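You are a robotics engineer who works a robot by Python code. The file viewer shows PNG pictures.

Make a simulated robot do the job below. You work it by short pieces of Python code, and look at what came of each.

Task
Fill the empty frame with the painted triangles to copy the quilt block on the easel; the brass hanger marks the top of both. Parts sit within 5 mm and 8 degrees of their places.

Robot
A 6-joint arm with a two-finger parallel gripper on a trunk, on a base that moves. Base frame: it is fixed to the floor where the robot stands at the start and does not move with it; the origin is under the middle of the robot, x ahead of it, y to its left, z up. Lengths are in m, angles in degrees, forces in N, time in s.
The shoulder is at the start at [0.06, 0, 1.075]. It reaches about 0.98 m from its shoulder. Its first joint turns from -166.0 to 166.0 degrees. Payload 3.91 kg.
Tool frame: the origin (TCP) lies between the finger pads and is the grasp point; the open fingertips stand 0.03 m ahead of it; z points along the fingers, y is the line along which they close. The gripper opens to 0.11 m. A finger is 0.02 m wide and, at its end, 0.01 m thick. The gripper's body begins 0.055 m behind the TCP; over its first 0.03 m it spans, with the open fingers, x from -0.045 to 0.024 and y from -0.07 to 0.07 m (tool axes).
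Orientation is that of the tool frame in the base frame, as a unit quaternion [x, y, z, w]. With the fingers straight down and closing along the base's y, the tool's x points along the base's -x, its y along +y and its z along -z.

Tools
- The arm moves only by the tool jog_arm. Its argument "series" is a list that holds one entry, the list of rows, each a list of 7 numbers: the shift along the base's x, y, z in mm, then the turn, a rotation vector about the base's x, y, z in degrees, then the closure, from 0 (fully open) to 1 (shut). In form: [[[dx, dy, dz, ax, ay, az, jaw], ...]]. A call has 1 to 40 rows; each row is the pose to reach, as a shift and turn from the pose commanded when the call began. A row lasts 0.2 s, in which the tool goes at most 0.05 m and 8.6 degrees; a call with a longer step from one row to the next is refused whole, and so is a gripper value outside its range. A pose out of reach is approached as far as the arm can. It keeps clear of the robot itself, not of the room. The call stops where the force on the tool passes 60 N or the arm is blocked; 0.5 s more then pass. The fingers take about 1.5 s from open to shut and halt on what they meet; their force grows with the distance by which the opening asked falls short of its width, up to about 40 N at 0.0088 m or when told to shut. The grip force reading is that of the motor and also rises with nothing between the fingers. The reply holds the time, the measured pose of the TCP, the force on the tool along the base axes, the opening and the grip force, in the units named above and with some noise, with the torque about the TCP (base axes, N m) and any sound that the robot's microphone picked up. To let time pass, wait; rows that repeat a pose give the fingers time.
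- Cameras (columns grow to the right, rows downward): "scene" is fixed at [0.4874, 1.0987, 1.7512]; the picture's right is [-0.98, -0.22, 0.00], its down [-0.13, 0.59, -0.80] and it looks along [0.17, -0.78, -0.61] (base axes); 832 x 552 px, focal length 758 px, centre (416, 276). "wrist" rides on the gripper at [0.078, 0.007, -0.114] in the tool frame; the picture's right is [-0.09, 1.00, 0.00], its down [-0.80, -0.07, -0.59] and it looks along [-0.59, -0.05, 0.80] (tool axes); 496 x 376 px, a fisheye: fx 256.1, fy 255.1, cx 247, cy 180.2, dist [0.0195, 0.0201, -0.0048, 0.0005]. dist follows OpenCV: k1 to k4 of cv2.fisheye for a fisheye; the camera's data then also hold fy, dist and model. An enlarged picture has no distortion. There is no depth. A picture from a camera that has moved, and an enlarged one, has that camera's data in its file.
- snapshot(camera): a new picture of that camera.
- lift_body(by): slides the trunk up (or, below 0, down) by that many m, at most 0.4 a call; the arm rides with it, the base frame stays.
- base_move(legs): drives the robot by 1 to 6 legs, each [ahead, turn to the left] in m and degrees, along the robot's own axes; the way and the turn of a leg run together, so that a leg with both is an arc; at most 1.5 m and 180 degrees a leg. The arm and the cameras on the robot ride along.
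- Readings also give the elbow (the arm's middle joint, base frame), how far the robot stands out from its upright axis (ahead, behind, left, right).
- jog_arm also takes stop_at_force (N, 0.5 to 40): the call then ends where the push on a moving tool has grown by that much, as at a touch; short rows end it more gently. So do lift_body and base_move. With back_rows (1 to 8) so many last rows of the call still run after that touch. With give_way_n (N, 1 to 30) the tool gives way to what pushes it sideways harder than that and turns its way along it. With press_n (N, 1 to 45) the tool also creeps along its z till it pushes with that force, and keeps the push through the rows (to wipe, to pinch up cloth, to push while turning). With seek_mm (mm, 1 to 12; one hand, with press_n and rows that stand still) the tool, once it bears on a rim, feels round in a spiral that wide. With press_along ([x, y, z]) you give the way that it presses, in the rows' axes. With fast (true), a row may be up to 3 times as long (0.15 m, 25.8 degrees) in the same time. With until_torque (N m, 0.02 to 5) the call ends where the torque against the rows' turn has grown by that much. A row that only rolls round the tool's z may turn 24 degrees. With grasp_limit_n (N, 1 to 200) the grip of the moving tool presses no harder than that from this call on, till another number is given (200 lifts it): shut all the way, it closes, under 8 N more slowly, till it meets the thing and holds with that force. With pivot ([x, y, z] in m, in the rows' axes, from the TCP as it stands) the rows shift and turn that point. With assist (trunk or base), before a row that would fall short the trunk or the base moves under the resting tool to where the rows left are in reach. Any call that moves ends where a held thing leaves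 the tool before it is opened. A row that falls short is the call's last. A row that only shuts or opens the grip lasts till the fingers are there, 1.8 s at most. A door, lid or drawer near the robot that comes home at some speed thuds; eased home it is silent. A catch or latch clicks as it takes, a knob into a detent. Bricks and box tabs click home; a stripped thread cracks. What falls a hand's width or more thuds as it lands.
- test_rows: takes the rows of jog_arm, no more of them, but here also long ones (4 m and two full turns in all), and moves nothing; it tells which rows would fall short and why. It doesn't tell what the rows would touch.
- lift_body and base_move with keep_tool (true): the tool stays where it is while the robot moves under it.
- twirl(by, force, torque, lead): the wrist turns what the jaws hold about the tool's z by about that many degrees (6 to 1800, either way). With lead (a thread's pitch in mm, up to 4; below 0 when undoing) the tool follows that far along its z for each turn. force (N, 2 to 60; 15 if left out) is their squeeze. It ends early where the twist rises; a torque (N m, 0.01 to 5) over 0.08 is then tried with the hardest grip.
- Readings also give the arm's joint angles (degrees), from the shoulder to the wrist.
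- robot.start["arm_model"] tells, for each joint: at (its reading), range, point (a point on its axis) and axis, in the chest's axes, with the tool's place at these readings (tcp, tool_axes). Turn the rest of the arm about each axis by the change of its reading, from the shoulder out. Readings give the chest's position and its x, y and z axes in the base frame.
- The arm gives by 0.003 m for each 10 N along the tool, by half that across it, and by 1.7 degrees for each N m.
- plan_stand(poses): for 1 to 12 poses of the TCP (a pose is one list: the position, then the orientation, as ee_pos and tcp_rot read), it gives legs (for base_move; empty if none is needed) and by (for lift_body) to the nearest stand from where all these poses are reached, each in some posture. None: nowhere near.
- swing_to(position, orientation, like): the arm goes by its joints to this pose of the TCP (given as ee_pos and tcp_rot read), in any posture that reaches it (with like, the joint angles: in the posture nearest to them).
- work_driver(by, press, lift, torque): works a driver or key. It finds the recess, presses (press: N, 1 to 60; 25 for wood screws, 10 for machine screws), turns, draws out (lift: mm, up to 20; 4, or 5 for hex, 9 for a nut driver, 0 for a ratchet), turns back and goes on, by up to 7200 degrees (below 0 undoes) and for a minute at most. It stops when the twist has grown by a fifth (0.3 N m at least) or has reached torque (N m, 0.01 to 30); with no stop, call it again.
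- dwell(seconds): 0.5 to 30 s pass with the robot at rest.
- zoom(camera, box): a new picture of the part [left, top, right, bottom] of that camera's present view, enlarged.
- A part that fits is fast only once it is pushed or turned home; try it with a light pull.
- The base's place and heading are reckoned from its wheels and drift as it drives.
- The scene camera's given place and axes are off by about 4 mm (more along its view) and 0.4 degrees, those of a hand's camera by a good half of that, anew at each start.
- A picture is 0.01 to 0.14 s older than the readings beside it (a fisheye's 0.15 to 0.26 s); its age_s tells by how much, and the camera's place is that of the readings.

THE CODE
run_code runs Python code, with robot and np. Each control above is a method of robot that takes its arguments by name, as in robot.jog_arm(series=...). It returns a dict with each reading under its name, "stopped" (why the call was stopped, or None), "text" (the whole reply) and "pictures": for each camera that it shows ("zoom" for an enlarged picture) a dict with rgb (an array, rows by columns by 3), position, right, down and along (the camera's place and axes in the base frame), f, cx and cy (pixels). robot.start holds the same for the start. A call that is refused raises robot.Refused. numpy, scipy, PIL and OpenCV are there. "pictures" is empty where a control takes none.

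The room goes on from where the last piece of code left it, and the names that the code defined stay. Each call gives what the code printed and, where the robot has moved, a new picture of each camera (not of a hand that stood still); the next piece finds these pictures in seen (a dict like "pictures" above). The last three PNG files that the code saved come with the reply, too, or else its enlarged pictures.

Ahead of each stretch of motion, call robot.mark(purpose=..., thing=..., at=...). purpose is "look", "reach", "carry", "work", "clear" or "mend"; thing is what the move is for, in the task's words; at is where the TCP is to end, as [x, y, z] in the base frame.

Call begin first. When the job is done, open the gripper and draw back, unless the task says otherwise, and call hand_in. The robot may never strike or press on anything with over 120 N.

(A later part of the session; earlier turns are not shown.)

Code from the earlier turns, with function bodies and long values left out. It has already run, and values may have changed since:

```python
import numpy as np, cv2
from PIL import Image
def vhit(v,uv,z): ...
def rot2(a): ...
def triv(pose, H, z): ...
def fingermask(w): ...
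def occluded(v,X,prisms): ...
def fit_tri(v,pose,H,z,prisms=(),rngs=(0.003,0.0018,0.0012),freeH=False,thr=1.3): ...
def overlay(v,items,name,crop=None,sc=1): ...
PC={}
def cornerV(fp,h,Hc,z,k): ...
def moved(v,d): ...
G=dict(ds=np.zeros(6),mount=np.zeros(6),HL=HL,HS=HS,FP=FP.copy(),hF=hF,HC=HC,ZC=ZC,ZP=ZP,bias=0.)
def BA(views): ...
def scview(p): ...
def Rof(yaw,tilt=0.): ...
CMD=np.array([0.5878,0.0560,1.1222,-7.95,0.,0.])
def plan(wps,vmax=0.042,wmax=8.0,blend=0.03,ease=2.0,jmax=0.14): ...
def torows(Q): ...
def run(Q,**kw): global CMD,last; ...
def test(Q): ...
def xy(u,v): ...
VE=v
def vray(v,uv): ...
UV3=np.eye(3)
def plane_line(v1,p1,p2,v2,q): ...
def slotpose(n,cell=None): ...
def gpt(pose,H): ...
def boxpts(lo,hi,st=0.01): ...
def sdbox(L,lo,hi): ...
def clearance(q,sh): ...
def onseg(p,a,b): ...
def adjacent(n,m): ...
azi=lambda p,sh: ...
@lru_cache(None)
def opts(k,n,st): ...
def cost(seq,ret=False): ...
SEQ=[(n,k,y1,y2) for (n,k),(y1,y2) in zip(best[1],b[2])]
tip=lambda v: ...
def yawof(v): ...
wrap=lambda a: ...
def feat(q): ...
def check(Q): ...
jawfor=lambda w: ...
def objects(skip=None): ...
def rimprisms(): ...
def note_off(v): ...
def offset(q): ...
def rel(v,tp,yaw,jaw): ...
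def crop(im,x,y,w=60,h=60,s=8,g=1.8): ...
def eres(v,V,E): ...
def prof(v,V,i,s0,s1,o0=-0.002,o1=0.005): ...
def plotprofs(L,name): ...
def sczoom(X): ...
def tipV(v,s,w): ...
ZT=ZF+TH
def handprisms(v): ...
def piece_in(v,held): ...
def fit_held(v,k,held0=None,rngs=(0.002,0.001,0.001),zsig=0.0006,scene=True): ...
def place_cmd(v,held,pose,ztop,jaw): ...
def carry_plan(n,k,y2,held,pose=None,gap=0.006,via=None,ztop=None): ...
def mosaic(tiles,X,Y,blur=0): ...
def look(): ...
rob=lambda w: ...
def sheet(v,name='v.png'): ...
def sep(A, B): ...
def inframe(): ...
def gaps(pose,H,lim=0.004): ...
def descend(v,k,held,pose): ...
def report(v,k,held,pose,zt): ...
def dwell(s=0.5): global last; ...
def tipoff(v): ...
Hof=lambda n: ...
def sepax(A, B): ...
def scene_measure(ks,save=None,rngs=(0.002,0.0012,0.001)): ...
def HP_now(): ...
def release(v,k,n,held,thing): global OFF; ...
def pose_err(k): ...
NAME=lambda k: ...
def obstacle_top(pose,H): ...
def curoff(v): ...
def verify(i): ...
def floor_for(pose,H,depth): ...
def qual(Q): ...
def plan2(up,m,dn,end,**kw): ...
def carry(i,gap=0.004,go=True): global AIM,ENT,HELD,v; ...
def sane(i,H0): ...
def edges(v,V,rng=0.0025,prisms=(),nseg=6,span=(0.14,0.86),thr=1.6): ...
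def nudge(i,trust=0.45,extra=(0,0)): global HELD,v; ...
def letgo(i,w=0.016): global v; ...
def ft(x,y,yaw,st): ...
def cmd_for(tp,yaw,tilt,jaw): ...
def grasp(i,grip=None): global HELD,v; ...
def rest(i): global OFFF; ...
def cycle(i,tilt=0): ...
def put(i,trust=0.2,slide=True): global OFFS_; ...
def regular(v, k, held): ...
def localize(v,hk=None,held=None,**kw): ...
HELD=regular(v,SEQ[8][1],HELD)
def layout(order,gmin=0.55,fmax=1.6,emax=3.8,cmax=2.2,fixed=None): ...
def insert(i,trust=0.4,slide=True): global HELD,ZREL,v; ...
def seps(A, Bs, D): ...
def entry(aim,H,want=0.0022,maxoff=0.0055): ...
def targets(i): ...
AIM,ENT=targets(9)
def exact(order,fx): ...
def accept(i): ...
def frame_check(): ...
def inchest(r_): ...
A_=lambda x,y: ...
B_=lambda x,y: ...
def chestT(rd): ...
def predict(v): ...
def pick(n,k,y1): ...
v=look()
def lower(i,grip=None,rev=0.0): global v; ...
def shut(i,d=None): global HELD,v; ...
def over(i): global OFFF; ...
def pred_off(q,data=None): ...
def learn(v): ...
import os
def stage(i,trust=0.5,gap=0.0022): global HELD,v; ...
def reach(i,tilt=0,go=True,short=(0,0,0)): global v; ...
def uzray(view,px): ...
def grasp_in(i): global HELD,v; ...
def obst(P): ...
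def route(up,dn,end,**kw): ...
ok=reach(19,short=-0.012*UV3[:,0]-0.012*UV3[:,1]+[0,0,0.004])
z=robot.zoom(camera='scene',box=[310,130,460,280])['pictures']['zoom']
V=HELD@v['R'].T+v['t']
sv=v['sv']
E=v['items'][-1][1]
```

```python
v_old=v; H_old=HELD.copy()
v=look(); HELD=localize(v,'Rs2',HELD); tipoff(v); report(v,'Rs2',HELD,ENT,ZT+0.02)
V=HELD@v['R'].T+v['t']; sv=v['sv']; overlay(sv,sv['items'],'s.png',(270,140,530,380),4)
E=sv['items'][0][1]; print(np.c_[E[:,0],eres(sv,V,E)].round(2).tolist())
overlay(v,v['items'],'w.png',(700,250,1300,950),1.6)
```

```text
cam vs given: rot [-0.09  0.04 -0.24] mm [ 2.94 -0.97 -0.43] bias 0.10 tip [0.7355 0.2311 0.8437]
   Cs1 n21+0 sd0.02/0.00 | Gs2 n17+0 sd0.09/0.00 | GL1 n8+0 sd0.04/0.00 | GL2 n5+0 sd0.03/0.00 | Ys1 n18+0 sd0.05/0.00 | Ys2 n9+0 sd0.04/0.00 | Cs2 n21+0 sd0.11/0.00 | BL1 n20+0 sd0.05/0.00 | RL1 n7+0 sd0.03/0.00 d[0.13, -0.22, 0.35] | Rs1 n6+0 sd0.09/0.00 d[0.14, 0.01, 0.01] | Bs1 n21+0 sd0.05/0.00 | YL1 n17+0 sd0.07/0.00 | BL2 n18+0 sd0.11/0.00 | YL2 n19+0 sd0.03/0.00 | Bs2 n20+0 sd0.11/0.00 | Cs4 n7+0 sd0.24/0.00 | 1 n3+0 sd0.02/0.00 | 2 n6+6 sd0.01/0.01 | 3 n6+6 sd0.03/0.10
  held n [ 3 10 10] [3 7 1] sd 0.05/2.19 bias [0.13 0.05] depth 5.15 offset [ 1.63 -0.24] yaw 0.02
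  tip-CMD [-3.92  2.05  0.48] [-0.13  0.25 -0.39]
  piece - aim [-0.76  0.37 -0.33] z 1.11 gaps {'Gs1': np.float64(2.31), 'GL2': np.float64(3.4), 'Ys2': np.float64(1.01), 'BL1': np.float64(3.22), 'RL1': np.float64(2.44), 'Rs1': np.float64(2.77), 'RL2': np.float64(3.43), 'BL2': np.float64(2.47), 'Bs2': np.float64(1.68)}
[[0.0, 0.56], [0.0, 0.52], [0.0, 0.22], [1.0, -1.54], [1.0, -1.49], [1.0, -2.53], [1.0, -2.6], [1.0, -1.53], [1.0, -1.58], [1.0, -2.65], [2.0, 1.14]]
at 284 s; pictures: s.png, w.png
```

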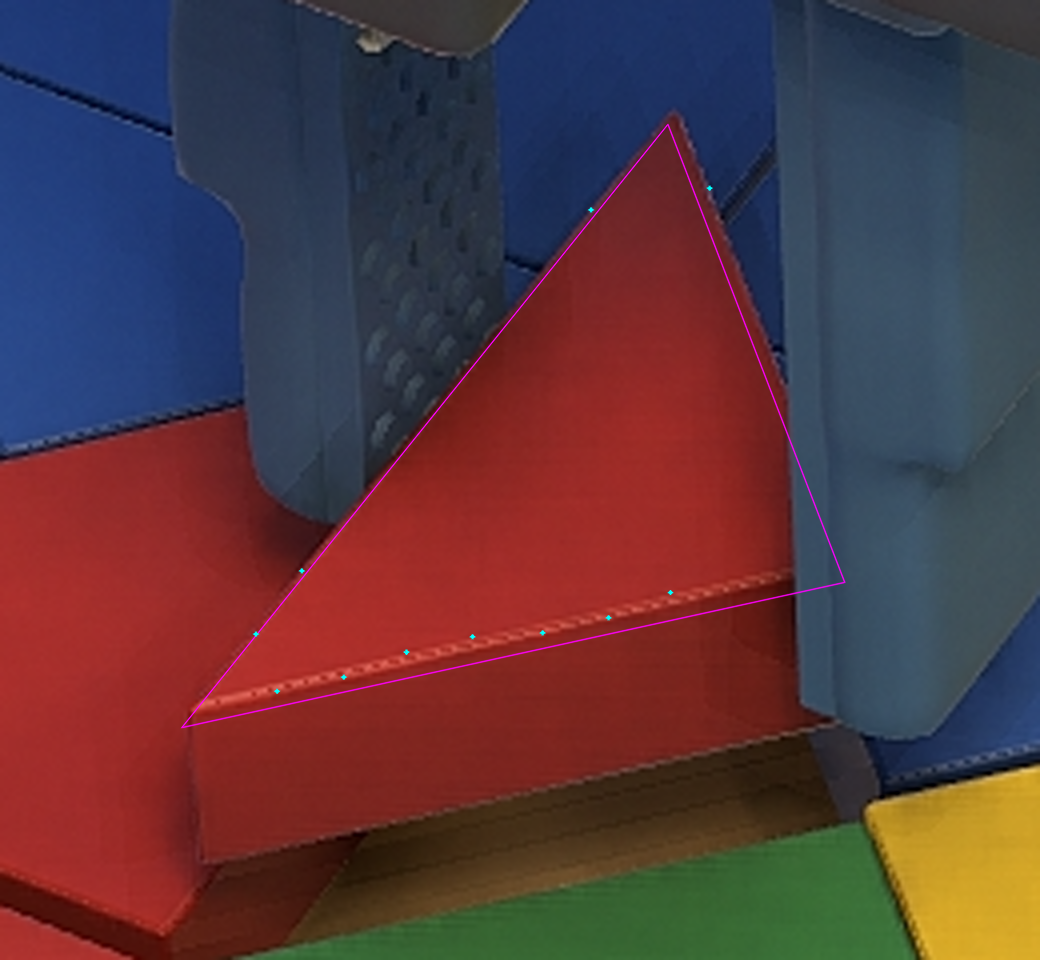

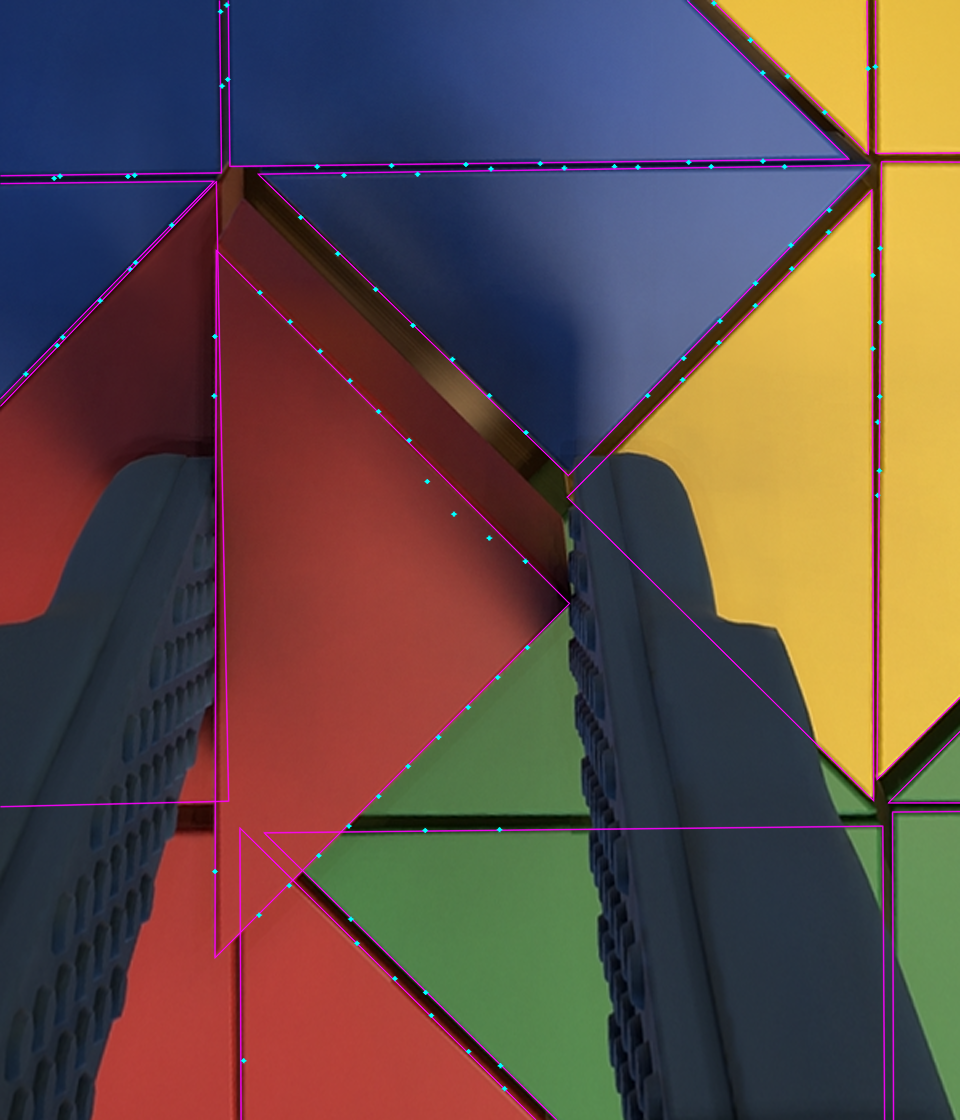

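```python
c=(HELD.mean(0)); Ht=HELD-c/np.linalg.norm(c)*0.0012
for _ in range(2): Ht=localize(v,'Rs2',Ht,hsig=(0.0008,0.0008))
report(v,'Rs2',Ht,ENT,ZT+0.02)
V=Ht@v['R'].T+v['t']; sv=v['sv']; overlay(sv,sv['items'],'s.png',(270,140,530,380),4)
E=sv['items'][0][1]; print(np.c_[E[:,0],eres(sv,V,E)].round(2).tolist())
E=v['items'][-1][1]; print(np.c_[E[:,0],eres(v,V,E)].round(2).tolist())
```

```text
cam vs given: rot [-0.08  0.04 -0.25] mm [ 2.95 -1.   -0.42] bias 0.11 tip [0.7355 0.2311 0.8437]
   Cs1 n21+0 sd0.02/0.00 | Gs2 n17+0 sd0.09/0.00 | GL1 n8+0 sd0.04/0.00 | GL2 n5+0 sd0.03/0.00 | Ys1 n18+0 sd0.05/0.00 | Ys2 n9+0 sd0.03/0.00 | Cs2 n21+0 sd0.11/0.00 | BL1 n20+0 sd0.05/0.00 | RL1 n7+0 sd0.03/0.00 d[0.13, -0.23, 0.35] | Rs1 n6+0 sd0.09/0.00 d[0.15, 0.01, 0.01] | Bs1 n21+0 sd0.04/0.00 | YL1 n17+0 sd0.08/0.00 | BL2 n18+0 sd0.09/0.00 | YL2 n19+0 sd0.02/0.00 | Bs2 n20+0 sd0.10/0.00 | Cs4 n7+0 sd0.23/0.00 | 1 n3+0 sd0.03/0.00 | 2 n6+6 sd0.02/0.02 | 3 n6+6 sd0.03/0.09
  held n [ 3 10 10] [2 7 0] sd 0.08/0.17 bias [0.06 0.04] depth 6.24 offset [ 0.92 -0.13] yaw 0.12
  cam vs given: rot [-0.07  0.04 -0.25] mm [ 2.96 -1.02 -0.43] bias 0.11 tip [0.7355 0.2311 0.8437]
   Cs1 n21+0 sd0.02/0.00 | Gs2 n17+0 sd0.09/0.00 | GL1 n8+0 sd0.04/0.00 | GL2 n5+0 sd0.03/0.00 | Ys1 n18+0 sd0.05/0.00 | Ys2 n9+0 sd0.03/0.00 | Cs2 n21+0 sd0.10/0.00 | BL1 n20+0 sd0.05/0.00 | RL1 n7+0 sd0.03/0.00 d[0.14, -0.23, 0.35] | Rs1 n6+0 sd0.09/0.00 d[0.16, 0.01, 0.0] | Bs1 n21+0 sd0.04/0.00 | YL1 n17+0 sd0.08/0.00 | BL2 n18+0 sd0.09/0.00 | YL2 n19+0 sd0.02/0.00 | Bs2 n20+0 sd0.09/0.00 | Cs4 n7+0 sd0.24/0.00 | 1 n3+0 sd0.04/0.00 | 2 n6+6 sd0.01/0.02 | 3 n6+6 sd0.03/0.09
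  held n [ 3 10 10] [2 7 0] sd 0.06/0.20 bias [0.06 0.04] depth 6.23 offset [ 0.94 -0.14] yaw 0.09
  piece - aim [-0.97 -0.29 -0.31] z 2.20 gaps {'Gs1': np.float64(2.78), 'Ys2': np.float64(1.51), 'BL1': np.float64(3.24), 'RL1': np.float64(2.49), 'Rs1': np.float64(3.28), 'BL2': np.float64(1.79), 'Bs2': np.float64(1.17)}
[[0.0, -0.04], [0.0, -0.34], [1.0, -0.04], [1.0, 0.03], [1.0, -1.03], [1.0, -1.06], [1.0, -0.02], [1.0, -0.06], [1.0, -1.14]]
[[0.0, 0.01], [0.0, 0.07], [0.0, 0.01], [1.0, -0.07], [1.0, -0.02], [1.0, -0.03], [1.0, 0.01], [1.0, -0.01], [1.0, -0.02], [1.0, 0.07], [1.0, 0.06], [1.0, 0.05], [1.0, 0.05], [2.0, -0.32], [2.0, -1.17], [2.0, 0.19], [2.0, -0.92], [2.0, 0.13], [2.0, -0.0], [2.0, 0.03], [2.0, 0.03], [2.0, -0.01], [2.0, -0.06]]
at 284 s; pictures: s.png
```

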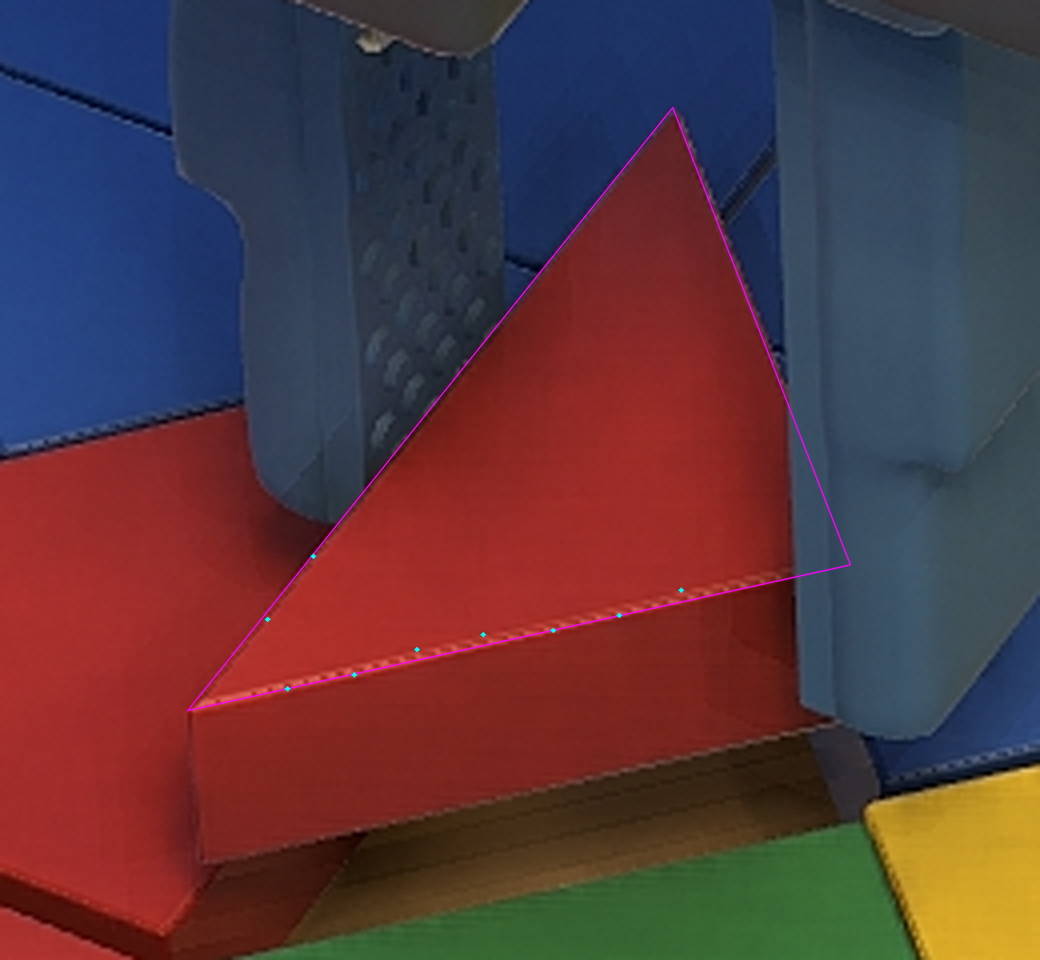

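```python
HELD=Ht; AIM,ENT=targets(19); AIM=ENT.copy(); learn(v)
st,e,cm=put(19,trust=0.35)
```

```text
plan: final [-0.1 -0. ] entry [ 0.  -0.5] clear 1.94 {'Gs1': 3.02, 'Ys2': 2.01, 'BL1': 2.34, 'RL1': 1.95, 'Rs1': 2.77, 'Bs1': 3.17, 'RL2': 3.94, 'BL2': 1.98, 'Bs2': 1.94}
  expected [-3.23  1.66 -0.32]
  drop 7.4 move [  0.28   0.15 -14.24   0.31]
t 285.7 rows 9 stopped None err [-0.9  2.1 -1.7] [-0.07  0.09  0.05] F [-1.0, -0.3, -0.4] w 0.0331 15.8 q [-45.6, 36.8, 0.0, 115.5, 0.2, 28.0, -41.5] chest z 1.0737
   ['mean force: [-0.04, 0.26, 0.1]', "joints allow a turn about the tool's z of: [210.0, -130.0]"]
  cam vs given: rot [-0.07  0.07 -0.22] mm [ 1.67 -0.89 -2.11] bias 0.10 tip [0.7373 0.2309 0.8297]
   Gs1 n3+0 sd0.03/0.00 d[-0.05, -0.16, -0.1] | Cs1 n21+0 sd0.03/0.00 | Gs2 n17+0 sd0.11/0.00 | GL1 n6+0 sd0.04/0.00 | GL2 n4+0 sd0.03/0.00 | Ys1 n17+1 sd0.04/0.32 | Ys2 n9+0 sd0.04/0.00 | Cs2 n21+0 sd0.08/0.00 | BL1 n19+0 sd0.07/0.00 | RL1 n7+0 sd0.19/0.00 d[0.15, -0.25, 0.51] | Rs1 n5+0 sd0.08/0.00 d[0.04, 0.14, -0.03] | Bs1 n21+0 sd0.07/0.00 | YL1 n18+0 sd0.05/0.00 | BL2 n18+0 sd0.14/0.00 | YL2 n19+0 sd0.02/0.00 | Bs2 n18+0 sd0.13/0.00 d[-0.19, -0.06, -0.09] | Cs4 n7+0 sd0.20/0.00 d[0.18, 0.04, -0.07] | 2 n6+6 sd0.05/0.04 | 3 n6+6 sd0.03/0.06
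  held n [ 3 10 10] [2 7 0] sd 0.08/0.11 bias [0.13 0.03] depth 6.47 offset [0.95 0.04] yaw 0.26
  tip-CMD [-2.42  1.74  0.75] [-0.11  0.27 -0.24]
  piece - aim [0.99 0.03 0.2 ] z 1.02 gaps {'Gs1': np.float64(3.4), 'Ys2': np.float64(2.55), 'BL1': np.float64(1.56), 'RL1': np.float64(1.12), 'Rs1': np.float64(2.34), 'Bs1': np.float64(2.15), 'RL2': np.float64(3.64), 'BL2': np.float64(2.3), 'Bs2': np.float64(3.12)}
at 286 s; pictures: scene, wrist, v.png
```

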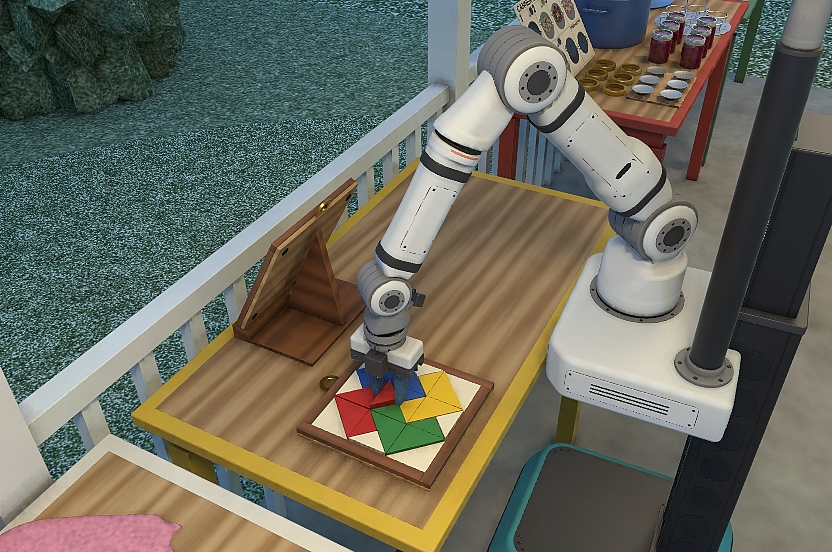

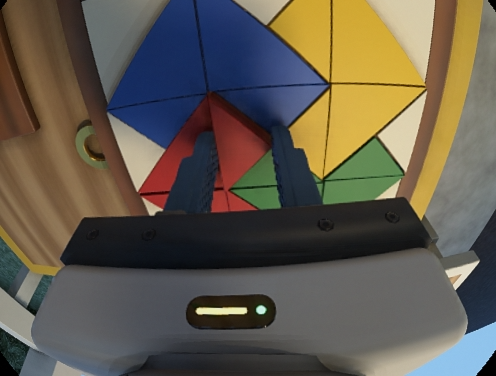

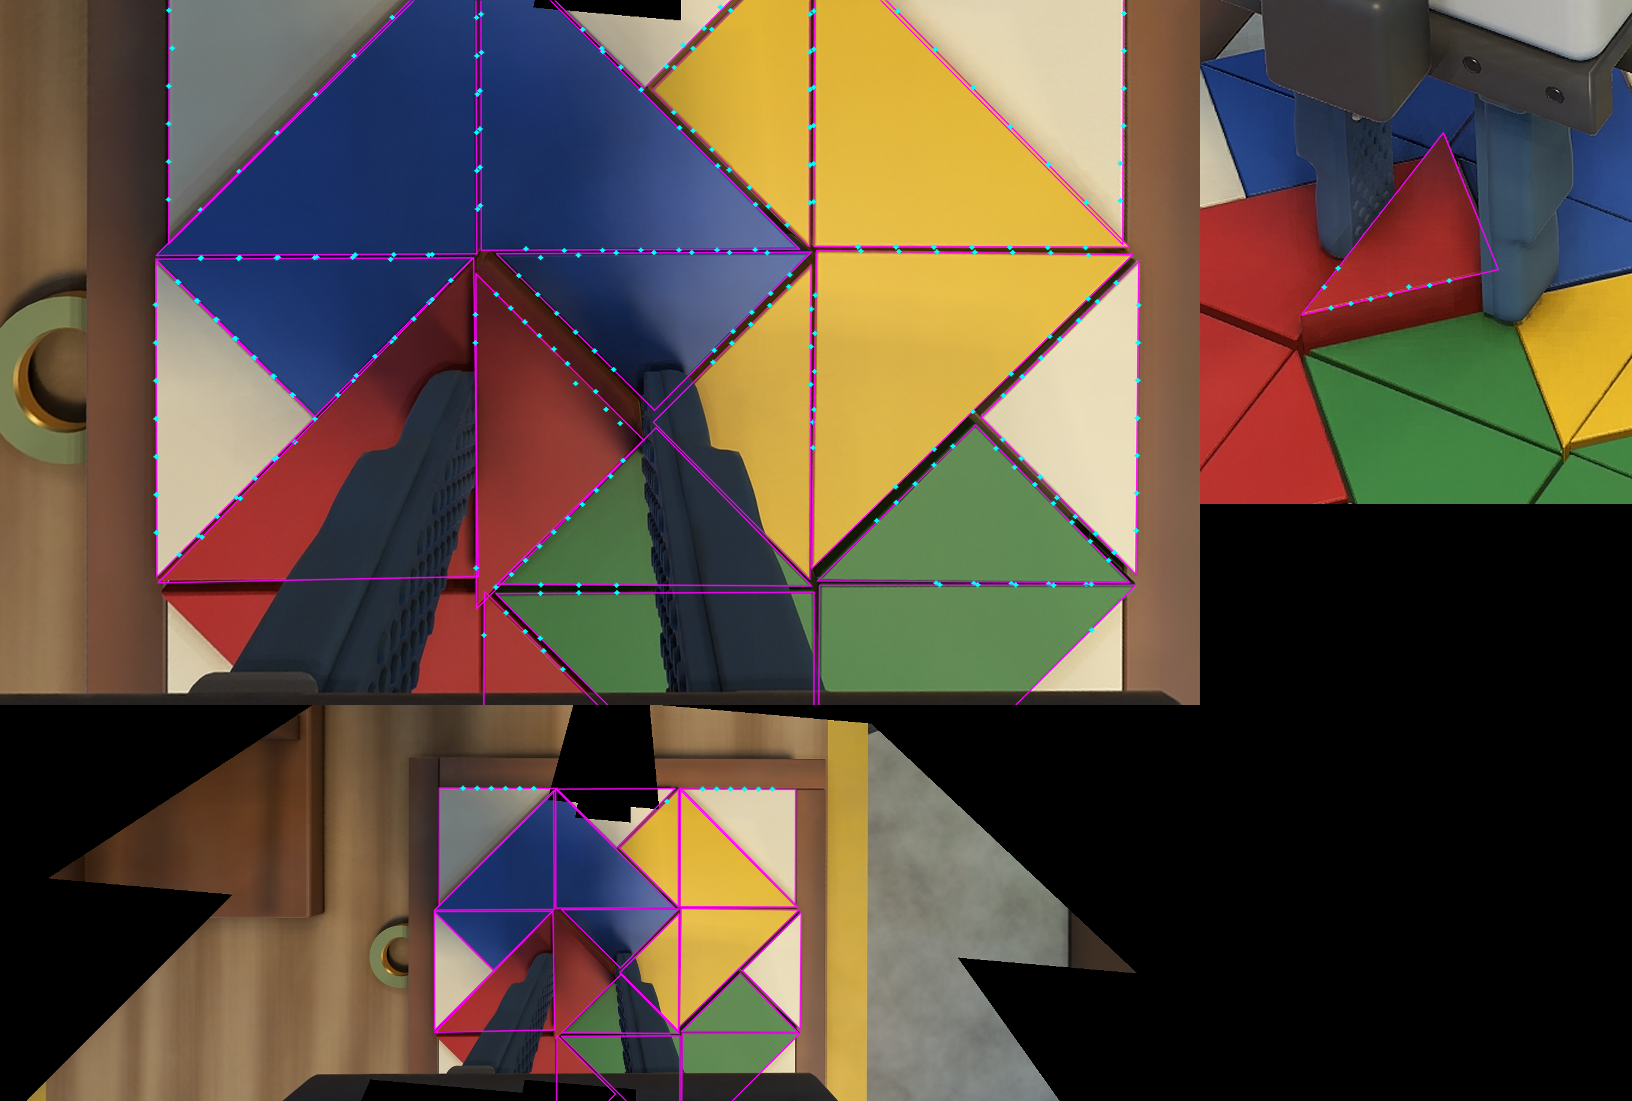

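```python
i=19; n,k,_,_=SEQ[i]; x=piece_in(v,HELD)
PC[k].update(pose=x[:3].copy(),z=ZT,where='frame',slot=n,sig=0.001,drop=x[3]-ZT,rel=x[:3].copy())
END=np.array([0.69,0.07,1.02,CMD[3],0,0.0])
o=CMD.copy(); o[5]=jawfor(PC[k]['H']+0.016)
robot.mark(purpose='clear',thing=NAME(k),at=[*map(float,END[:3])]); run(np.array([o]))
v=look(); localize(v); overlay(v,v['items'],'r.png',(500,100,1500,960))
E=[E for V,E in v['items'] if np.allclose(V[:,:2].mean(0),triv(PC[k]['pose'],PC[k]['H'],ZT)[:,:2].mean(0),atol=0.002)][0]
print('last piece',pose_err(k),len(E))
if len(E)>=12 and np.hypot(*pose_err(k)[:2])<2.5:
    up=CMD.copy(); up[2]+=0.06; up[5]-=0.1
    Q=plan([up,END],blend=0.035,ease=2.5)
    if check(Q): run(Q)
```

```text
t 286.5 rows 1 stopped None err [-0.8  2.2 -1.9] [-0.07  0.09  0.05] F [-0.6, -0.3, 1.1] w 0.049 0.0 q [-45.6, 36.8, 0.0, 115.4, 0.2, 28.0, -41.5] chest z 1.0737
   ['mean force: [-0.08, 0.32, -0.06]', "joints allow a turn about the tool's z of: [210.0, -130.0]"]
  cam vs given: rot [-0.08  0.09 -0.22] mm [ 1.75 -0.9  -2.11] bias 0.10 tip [0.7374 0.231  0.8295]
   Gs1 n11+0 sd0.06/0.00 d[-0.22, -0.12, -0.07] | Cs1 n12+0 sd0.02/0.00 | Gs2 n14+0 sd0.10/0.00 | GL1 n5+0 sd0.06/0.00 | GL2 n5+0 sd0.06/0.00 | Ys1 n17+1 sd0.04/0.32 | Ys2 n6+0 sd0.02/0.00 | Cs2 n21+0 sd0.07/0.00 | BL1 n19+0 sd0.07/0.00 | RL1 n9+0 sd0.19/0.00 d[0.32, -0.31, 0.04] | Rs1 n4+0 sd0.10/0.00 d[0.08, 0.17, -0.06] | Bs1 n20+0 sd0.08/0.00 | YL1 n15+0 sd0.05/0.00 | Rs2 n21+0 sd0.06/0.00 d[-0.45, 0.29, 1.47] | BL2 n18+0 sd0.14/0.00 | YL2 n19+0 sd0.03/0.00 | Bs2 n18+0 sd0.07/0.00 | Cs4 n7+0 sd0.19/0.00 d[0.18, 0.05, -0.08] | 2 n6+6 sd0.20/0.04 | 3 n6+6 sd0.04/0.05
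last piece [ 0.43 -0.17  1.67] 21
rows 9 min clearance 0.118 reach 0.388 0.473 roll -58.0 -41.0
t 288.8 rows 9 stopped None err [-3.4 -0.3 -1.5] [-0.09 -0.07  0.05] F [0.2, -0.5, 0.1] w 0.1083 0.1 q [-28.4, 5.8, 0.0, 131.4, -0.1, 42.7, -58.4] chest z 1.0737
   ["joints allow a turn about the tool's z of: [230.0, -110.0]"]
at 289 s; pictures: scene, wrist, r.png
```

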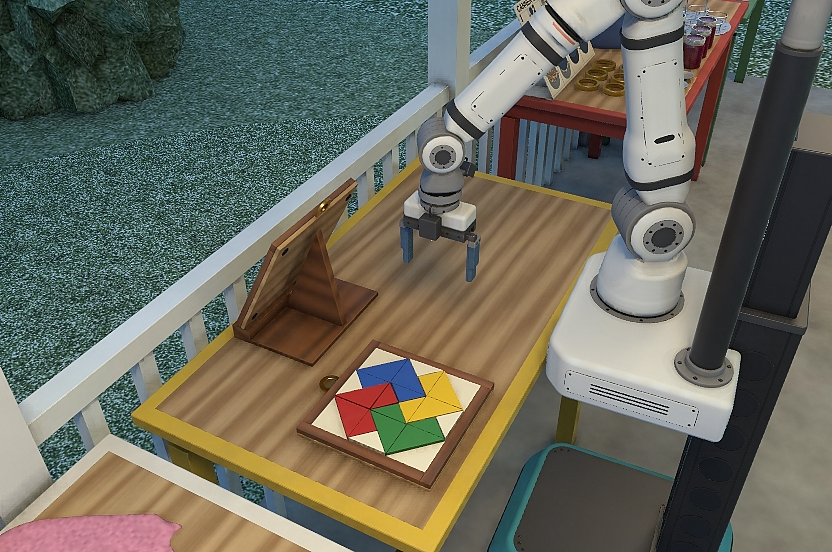

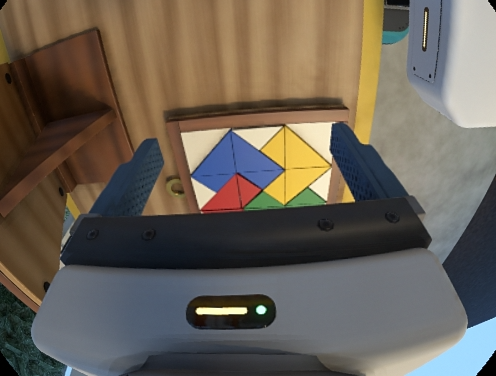

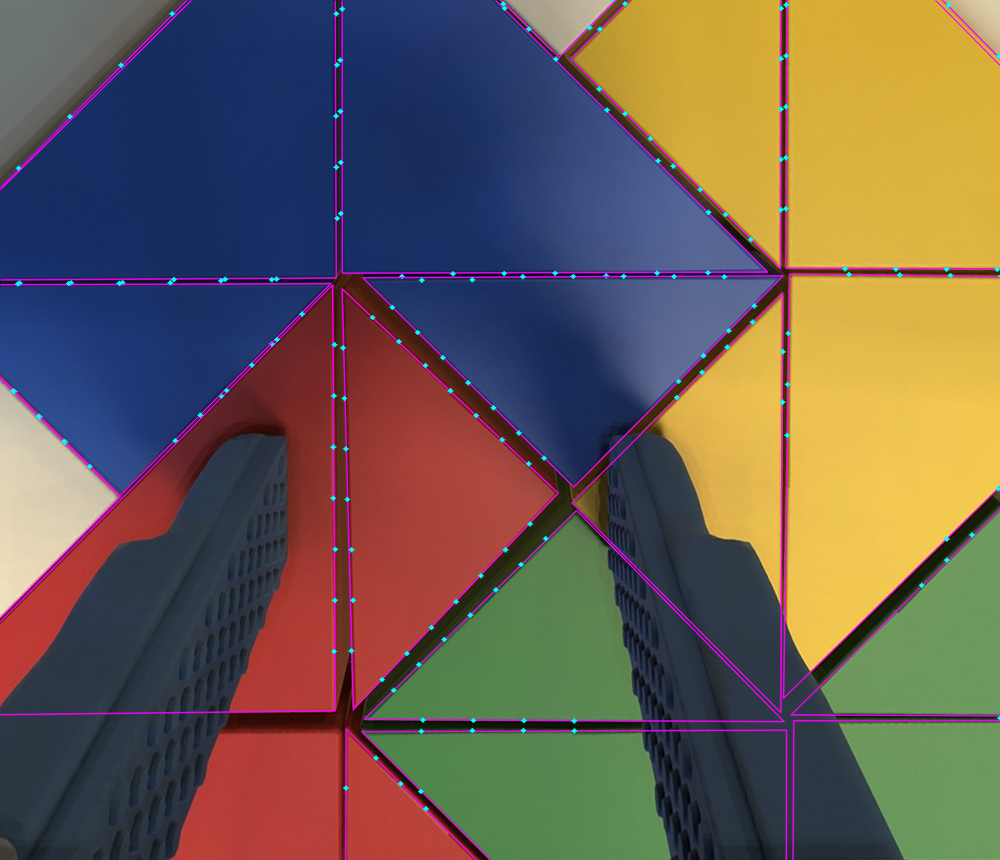

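```python
scene_measure([s[1] for s in SEQ],rngs=(0.0012,0.001,0.001)); frame_check()
for n,k,_,_ in SEQ:
    e=pose_err(k); print('%-7s %s off %.1f mm, %.1f deg'%(n,k,np.hypot(*e[:2]),e[2]))
z=scview(robot.zoom(camera='scene',box=[270,325,520,495])['pictures']['zoom']); Image.fromarray(z['img'].astype(np.uint8)).save('s.png')
# top view, hanger up
yy,xx=np.mgrid[:900,:900]; c=np.r_[G['FP'][:2],ZT]; P=c+((450-yy)[...,None]*UV3[:,0]+(450-xx)[...,None]*UV3[:,1])*0.00036
Pc=(P-z['t'])@z['R']; im=cv2.remap(z['img'].astype(np.uint8),(Pc[...,0]/Pc[...,2]*z['f']+z['cx']).astype(np.float32),(Pc[...,1]/Pc[...,2]*z['f']+z['cy']).astype(np.float32),cv2.INTER_CUBIC); Image.fromarray(im).save('top.png')
print(sorted(f for f in os.listdir('.') if 'zoom' not in f)[:80])
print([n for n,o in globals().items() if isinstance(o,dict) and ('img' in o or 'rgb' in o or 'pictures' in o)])
```

```text
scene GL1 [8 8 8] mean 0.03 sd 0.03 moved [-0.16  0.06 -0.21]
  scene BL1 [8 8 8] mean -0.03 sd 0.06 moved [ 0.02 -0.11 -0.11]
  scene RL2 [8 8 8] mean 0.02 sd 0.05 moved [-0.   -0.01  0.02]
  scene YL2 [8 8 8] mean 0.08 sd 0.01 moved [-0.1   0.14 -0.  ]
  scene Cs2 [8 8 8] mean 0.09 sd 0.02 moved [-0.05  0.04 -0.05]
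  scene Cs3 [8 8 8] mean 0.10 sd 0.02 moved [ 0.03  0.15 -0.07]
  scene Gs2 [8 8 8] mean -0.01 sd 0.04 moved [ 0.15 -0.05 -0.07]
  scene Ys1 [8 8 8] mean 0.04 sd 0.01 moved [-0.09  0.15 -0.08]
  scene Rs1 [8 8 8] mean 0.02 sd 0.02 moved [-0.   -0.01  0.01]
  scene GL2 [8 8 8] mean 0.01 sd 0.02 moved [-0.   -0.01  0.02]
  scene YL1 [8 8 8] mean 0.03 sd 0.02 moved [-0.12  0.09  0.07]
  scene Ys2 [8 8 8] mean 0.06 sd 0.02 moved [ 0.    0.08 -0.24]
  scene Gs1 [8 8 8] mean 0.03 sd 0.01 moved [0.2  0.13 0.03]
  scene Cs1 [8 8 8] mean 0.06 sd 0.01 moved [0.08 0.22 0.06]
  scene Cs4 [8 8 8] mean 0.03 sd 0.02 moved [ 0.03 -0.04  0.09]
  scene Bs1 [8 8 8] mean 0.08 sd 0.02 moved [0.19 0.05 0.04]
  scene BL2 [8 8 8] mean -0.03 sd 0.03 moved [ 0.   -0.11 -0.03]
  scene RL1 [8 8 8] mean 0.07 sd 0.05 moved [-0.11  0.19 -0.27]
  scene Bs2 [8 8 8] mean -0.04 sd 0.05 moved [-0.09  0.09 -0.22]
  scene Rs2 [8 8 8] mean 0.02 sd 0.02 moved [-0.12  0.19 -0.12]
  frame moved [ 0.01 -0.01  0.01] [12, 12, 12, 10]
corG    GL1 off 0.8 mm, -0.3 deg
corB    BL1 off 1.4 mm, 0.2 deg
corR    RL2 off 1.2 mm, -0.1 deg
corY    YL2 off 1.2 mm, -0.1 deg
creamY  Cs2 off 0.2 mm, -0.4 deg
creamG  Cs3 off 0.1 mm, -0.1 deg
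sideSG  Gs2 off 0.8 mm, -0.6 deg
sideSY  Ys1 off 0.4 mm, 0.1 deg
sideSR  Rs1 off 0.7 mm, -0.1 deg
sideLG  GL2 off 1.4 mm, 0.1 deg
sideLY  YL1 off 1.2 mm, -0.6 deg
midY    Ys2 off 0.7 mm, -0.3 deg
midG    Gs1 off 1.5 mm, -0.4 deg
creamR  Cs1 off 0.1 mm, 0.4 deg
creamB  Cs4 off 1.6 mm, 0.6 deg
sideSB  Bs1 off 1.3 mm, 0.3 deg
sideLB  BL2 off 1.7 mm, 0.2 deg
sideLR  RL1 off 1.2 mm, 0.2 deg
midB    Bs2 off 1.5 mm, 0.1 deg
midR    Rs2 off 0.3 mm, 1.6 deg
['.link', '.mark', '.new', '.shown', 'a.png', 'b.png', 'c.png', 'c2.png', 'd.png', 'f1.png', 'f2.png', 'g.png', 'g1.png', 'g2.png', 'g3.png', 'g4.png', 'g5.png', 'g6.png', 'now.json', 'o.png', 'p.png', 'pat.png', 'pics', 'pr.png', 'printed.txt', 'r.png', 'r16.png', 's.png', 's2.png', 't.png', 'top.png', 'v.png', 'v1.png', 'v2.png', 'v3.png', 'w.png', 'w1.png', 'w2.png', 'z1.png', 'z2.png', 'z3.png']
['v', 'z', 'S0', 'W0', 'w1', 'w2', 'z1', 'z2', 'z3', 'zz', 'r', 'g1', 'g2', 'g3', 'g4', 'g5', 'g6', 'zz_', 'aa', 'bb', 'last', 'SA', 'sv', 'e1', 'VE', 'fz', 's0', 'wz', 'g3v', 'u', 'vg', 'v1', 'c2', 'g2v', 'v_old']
at 289 s; pictures: s.png, top.png
```

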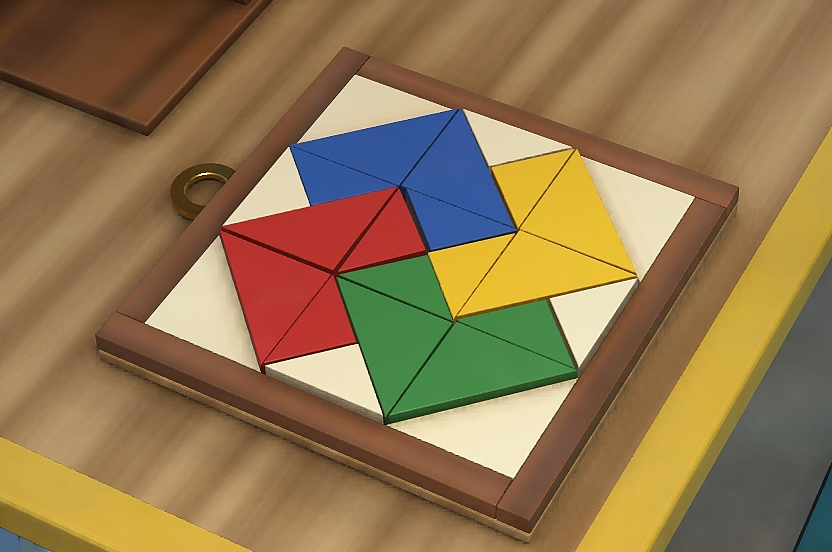

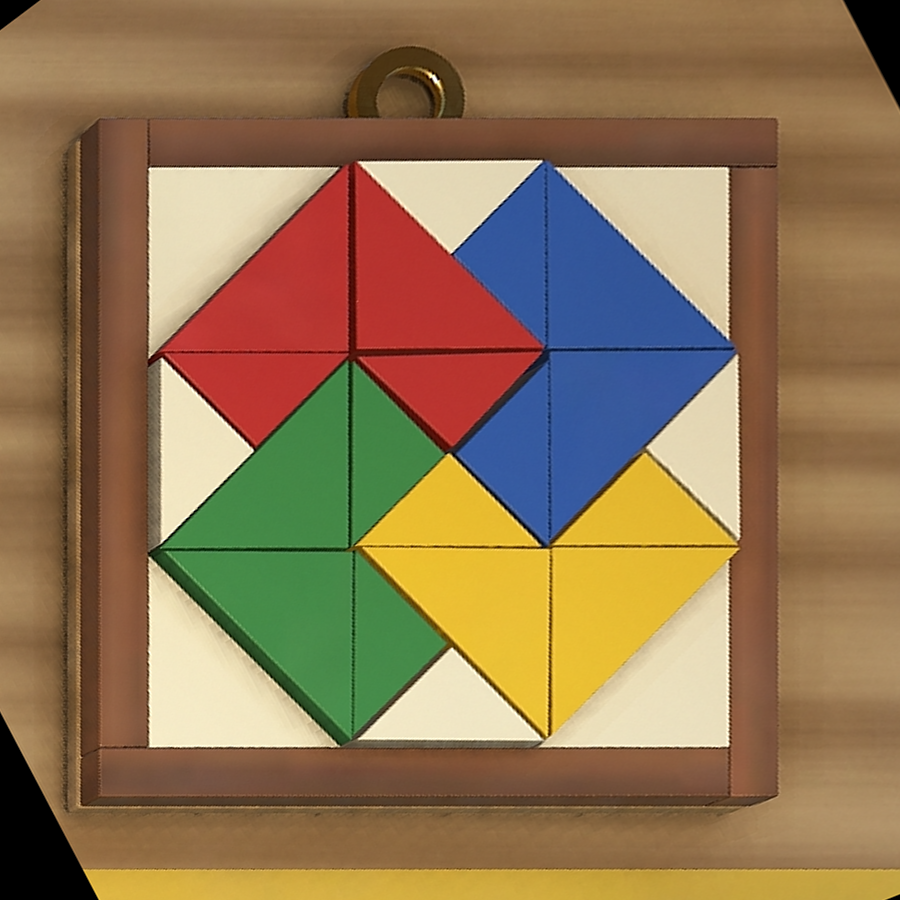

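```python
a=Image.open('pat.png').convert('RGB'); b=Image.open('top.png').resize((700,700)); a=a.resize((int(a.width*700/a.height),700))
Image.fromarray(np.hstack([np.array(a),np.array(b)])).save('cmp.png')
s_now=robot.snapshot(camera='scene')['pictures']['scene']['rgb']; s_0=robot.start['pictures']['scene']['rgb']
Image.fromarray(np.hstack([s_0[150:420,200:420],s_now[150:420,200:420]])).resize((1320,810),Image.BICUBIC).save('easel_cmp.png')
```

```text
at 289 s; pictures: easel_cmp.png
```

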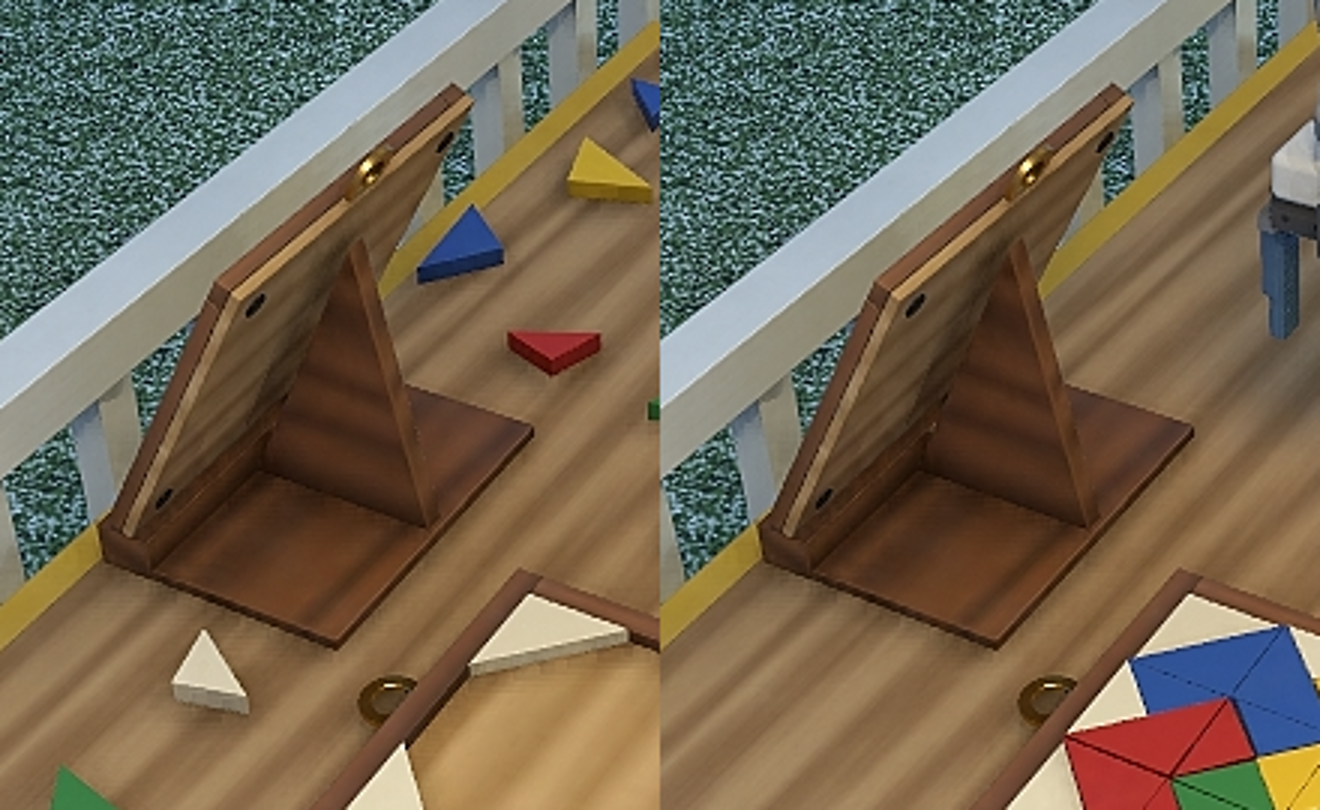

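```python
a=Image.open('pat.png').convert('RGB'); b=Image.open('top.png').convert('RGB').resize((700,700)); a=a.resize((int(a.width*700/a.height),700))
Image.fromarray(np.hstack([np.array(a),np.array(b)])).save('final_compare.png')
for nm in ('e1','VE'):
    o=globals()[nm]; print(nm,list(o.keys()))
o=VE; Image.fromarray(np.asarray(o['img'] if 'img' in o else o['rgb']).astype(np.uint8)).save('easel_raw.png')
```

```text
e1 ['img', 'valid', 'R', 't', 'f', 'cx', 'cy']
VE ['img', 'valid', 'R0', 't0', 'R', 't', 'f', 'cx', 'cy', 'w', 'cmd', 'read', 'ok', 'obs', 'imf']
at 289 s; pictures: easel_raw.png
```

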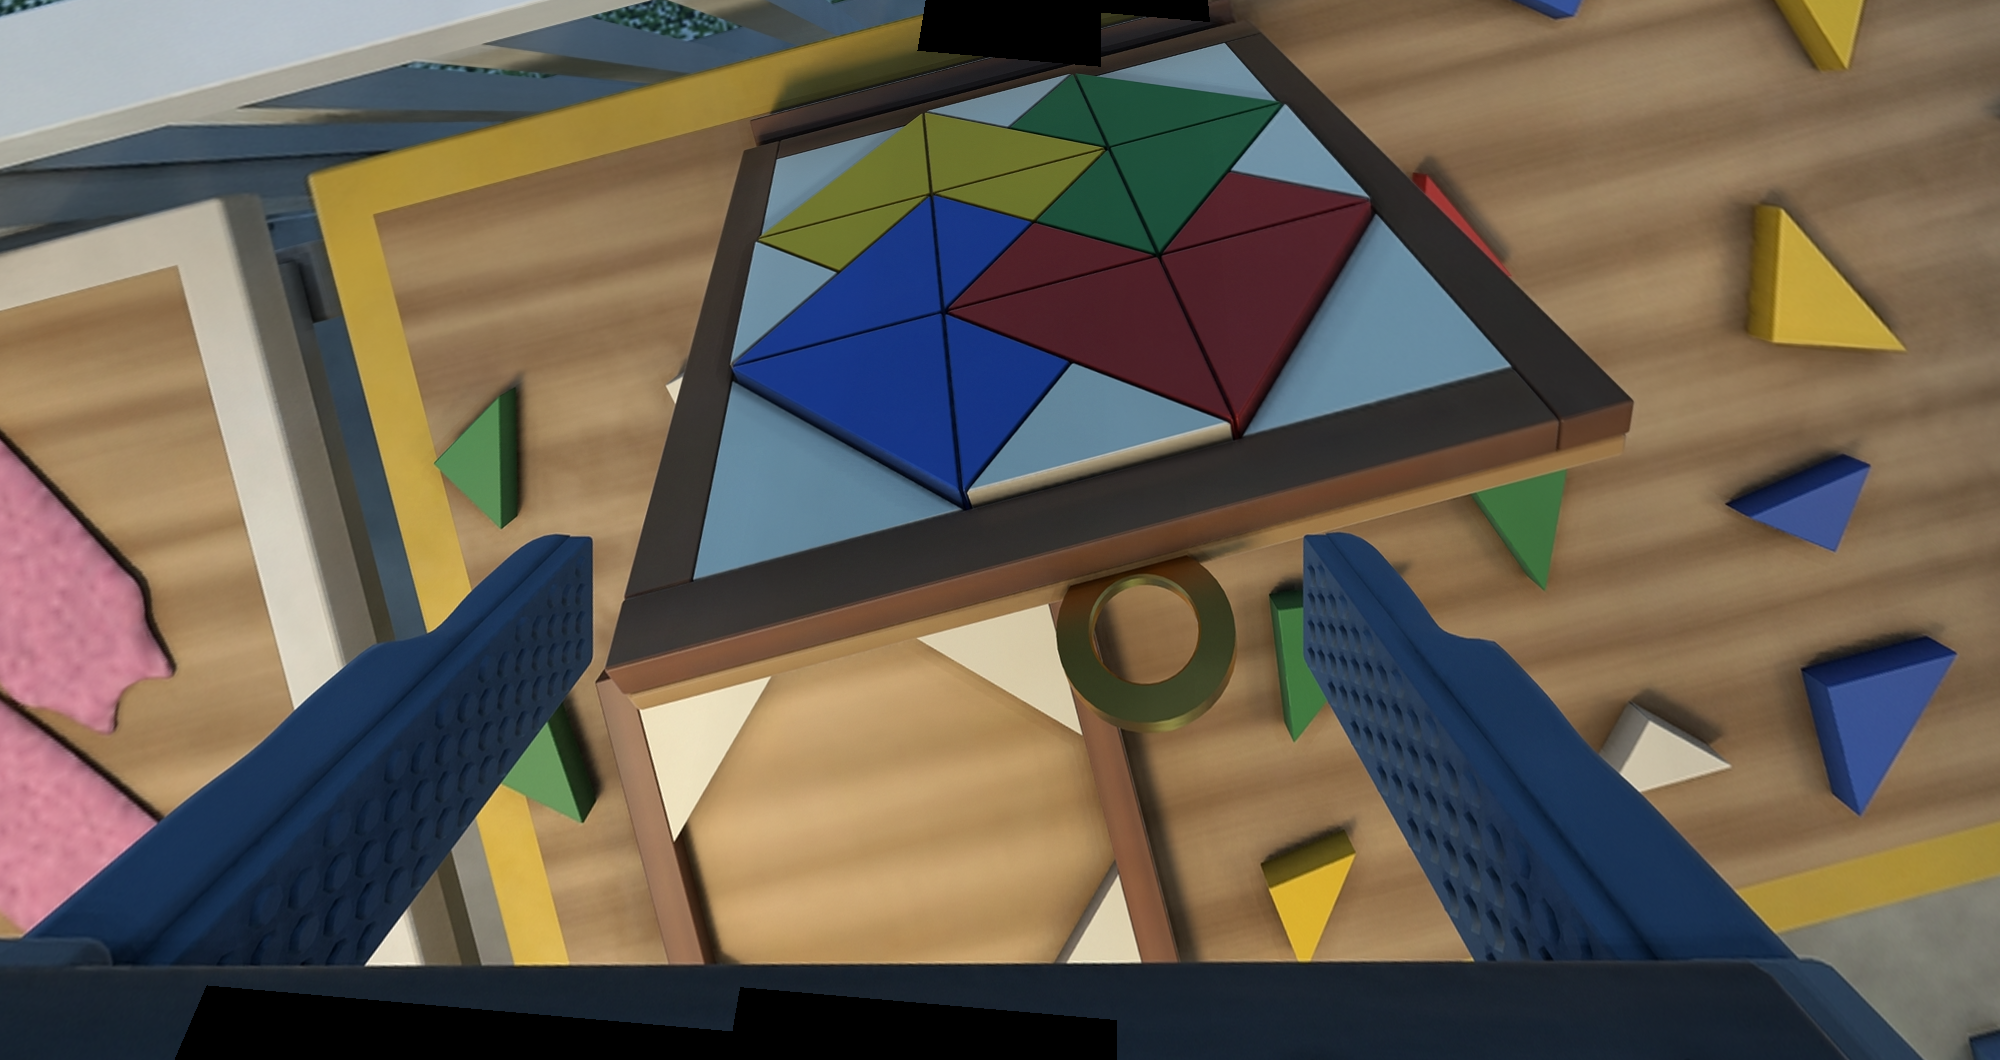

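Request:
hand_in()

```text
Handed in.
```

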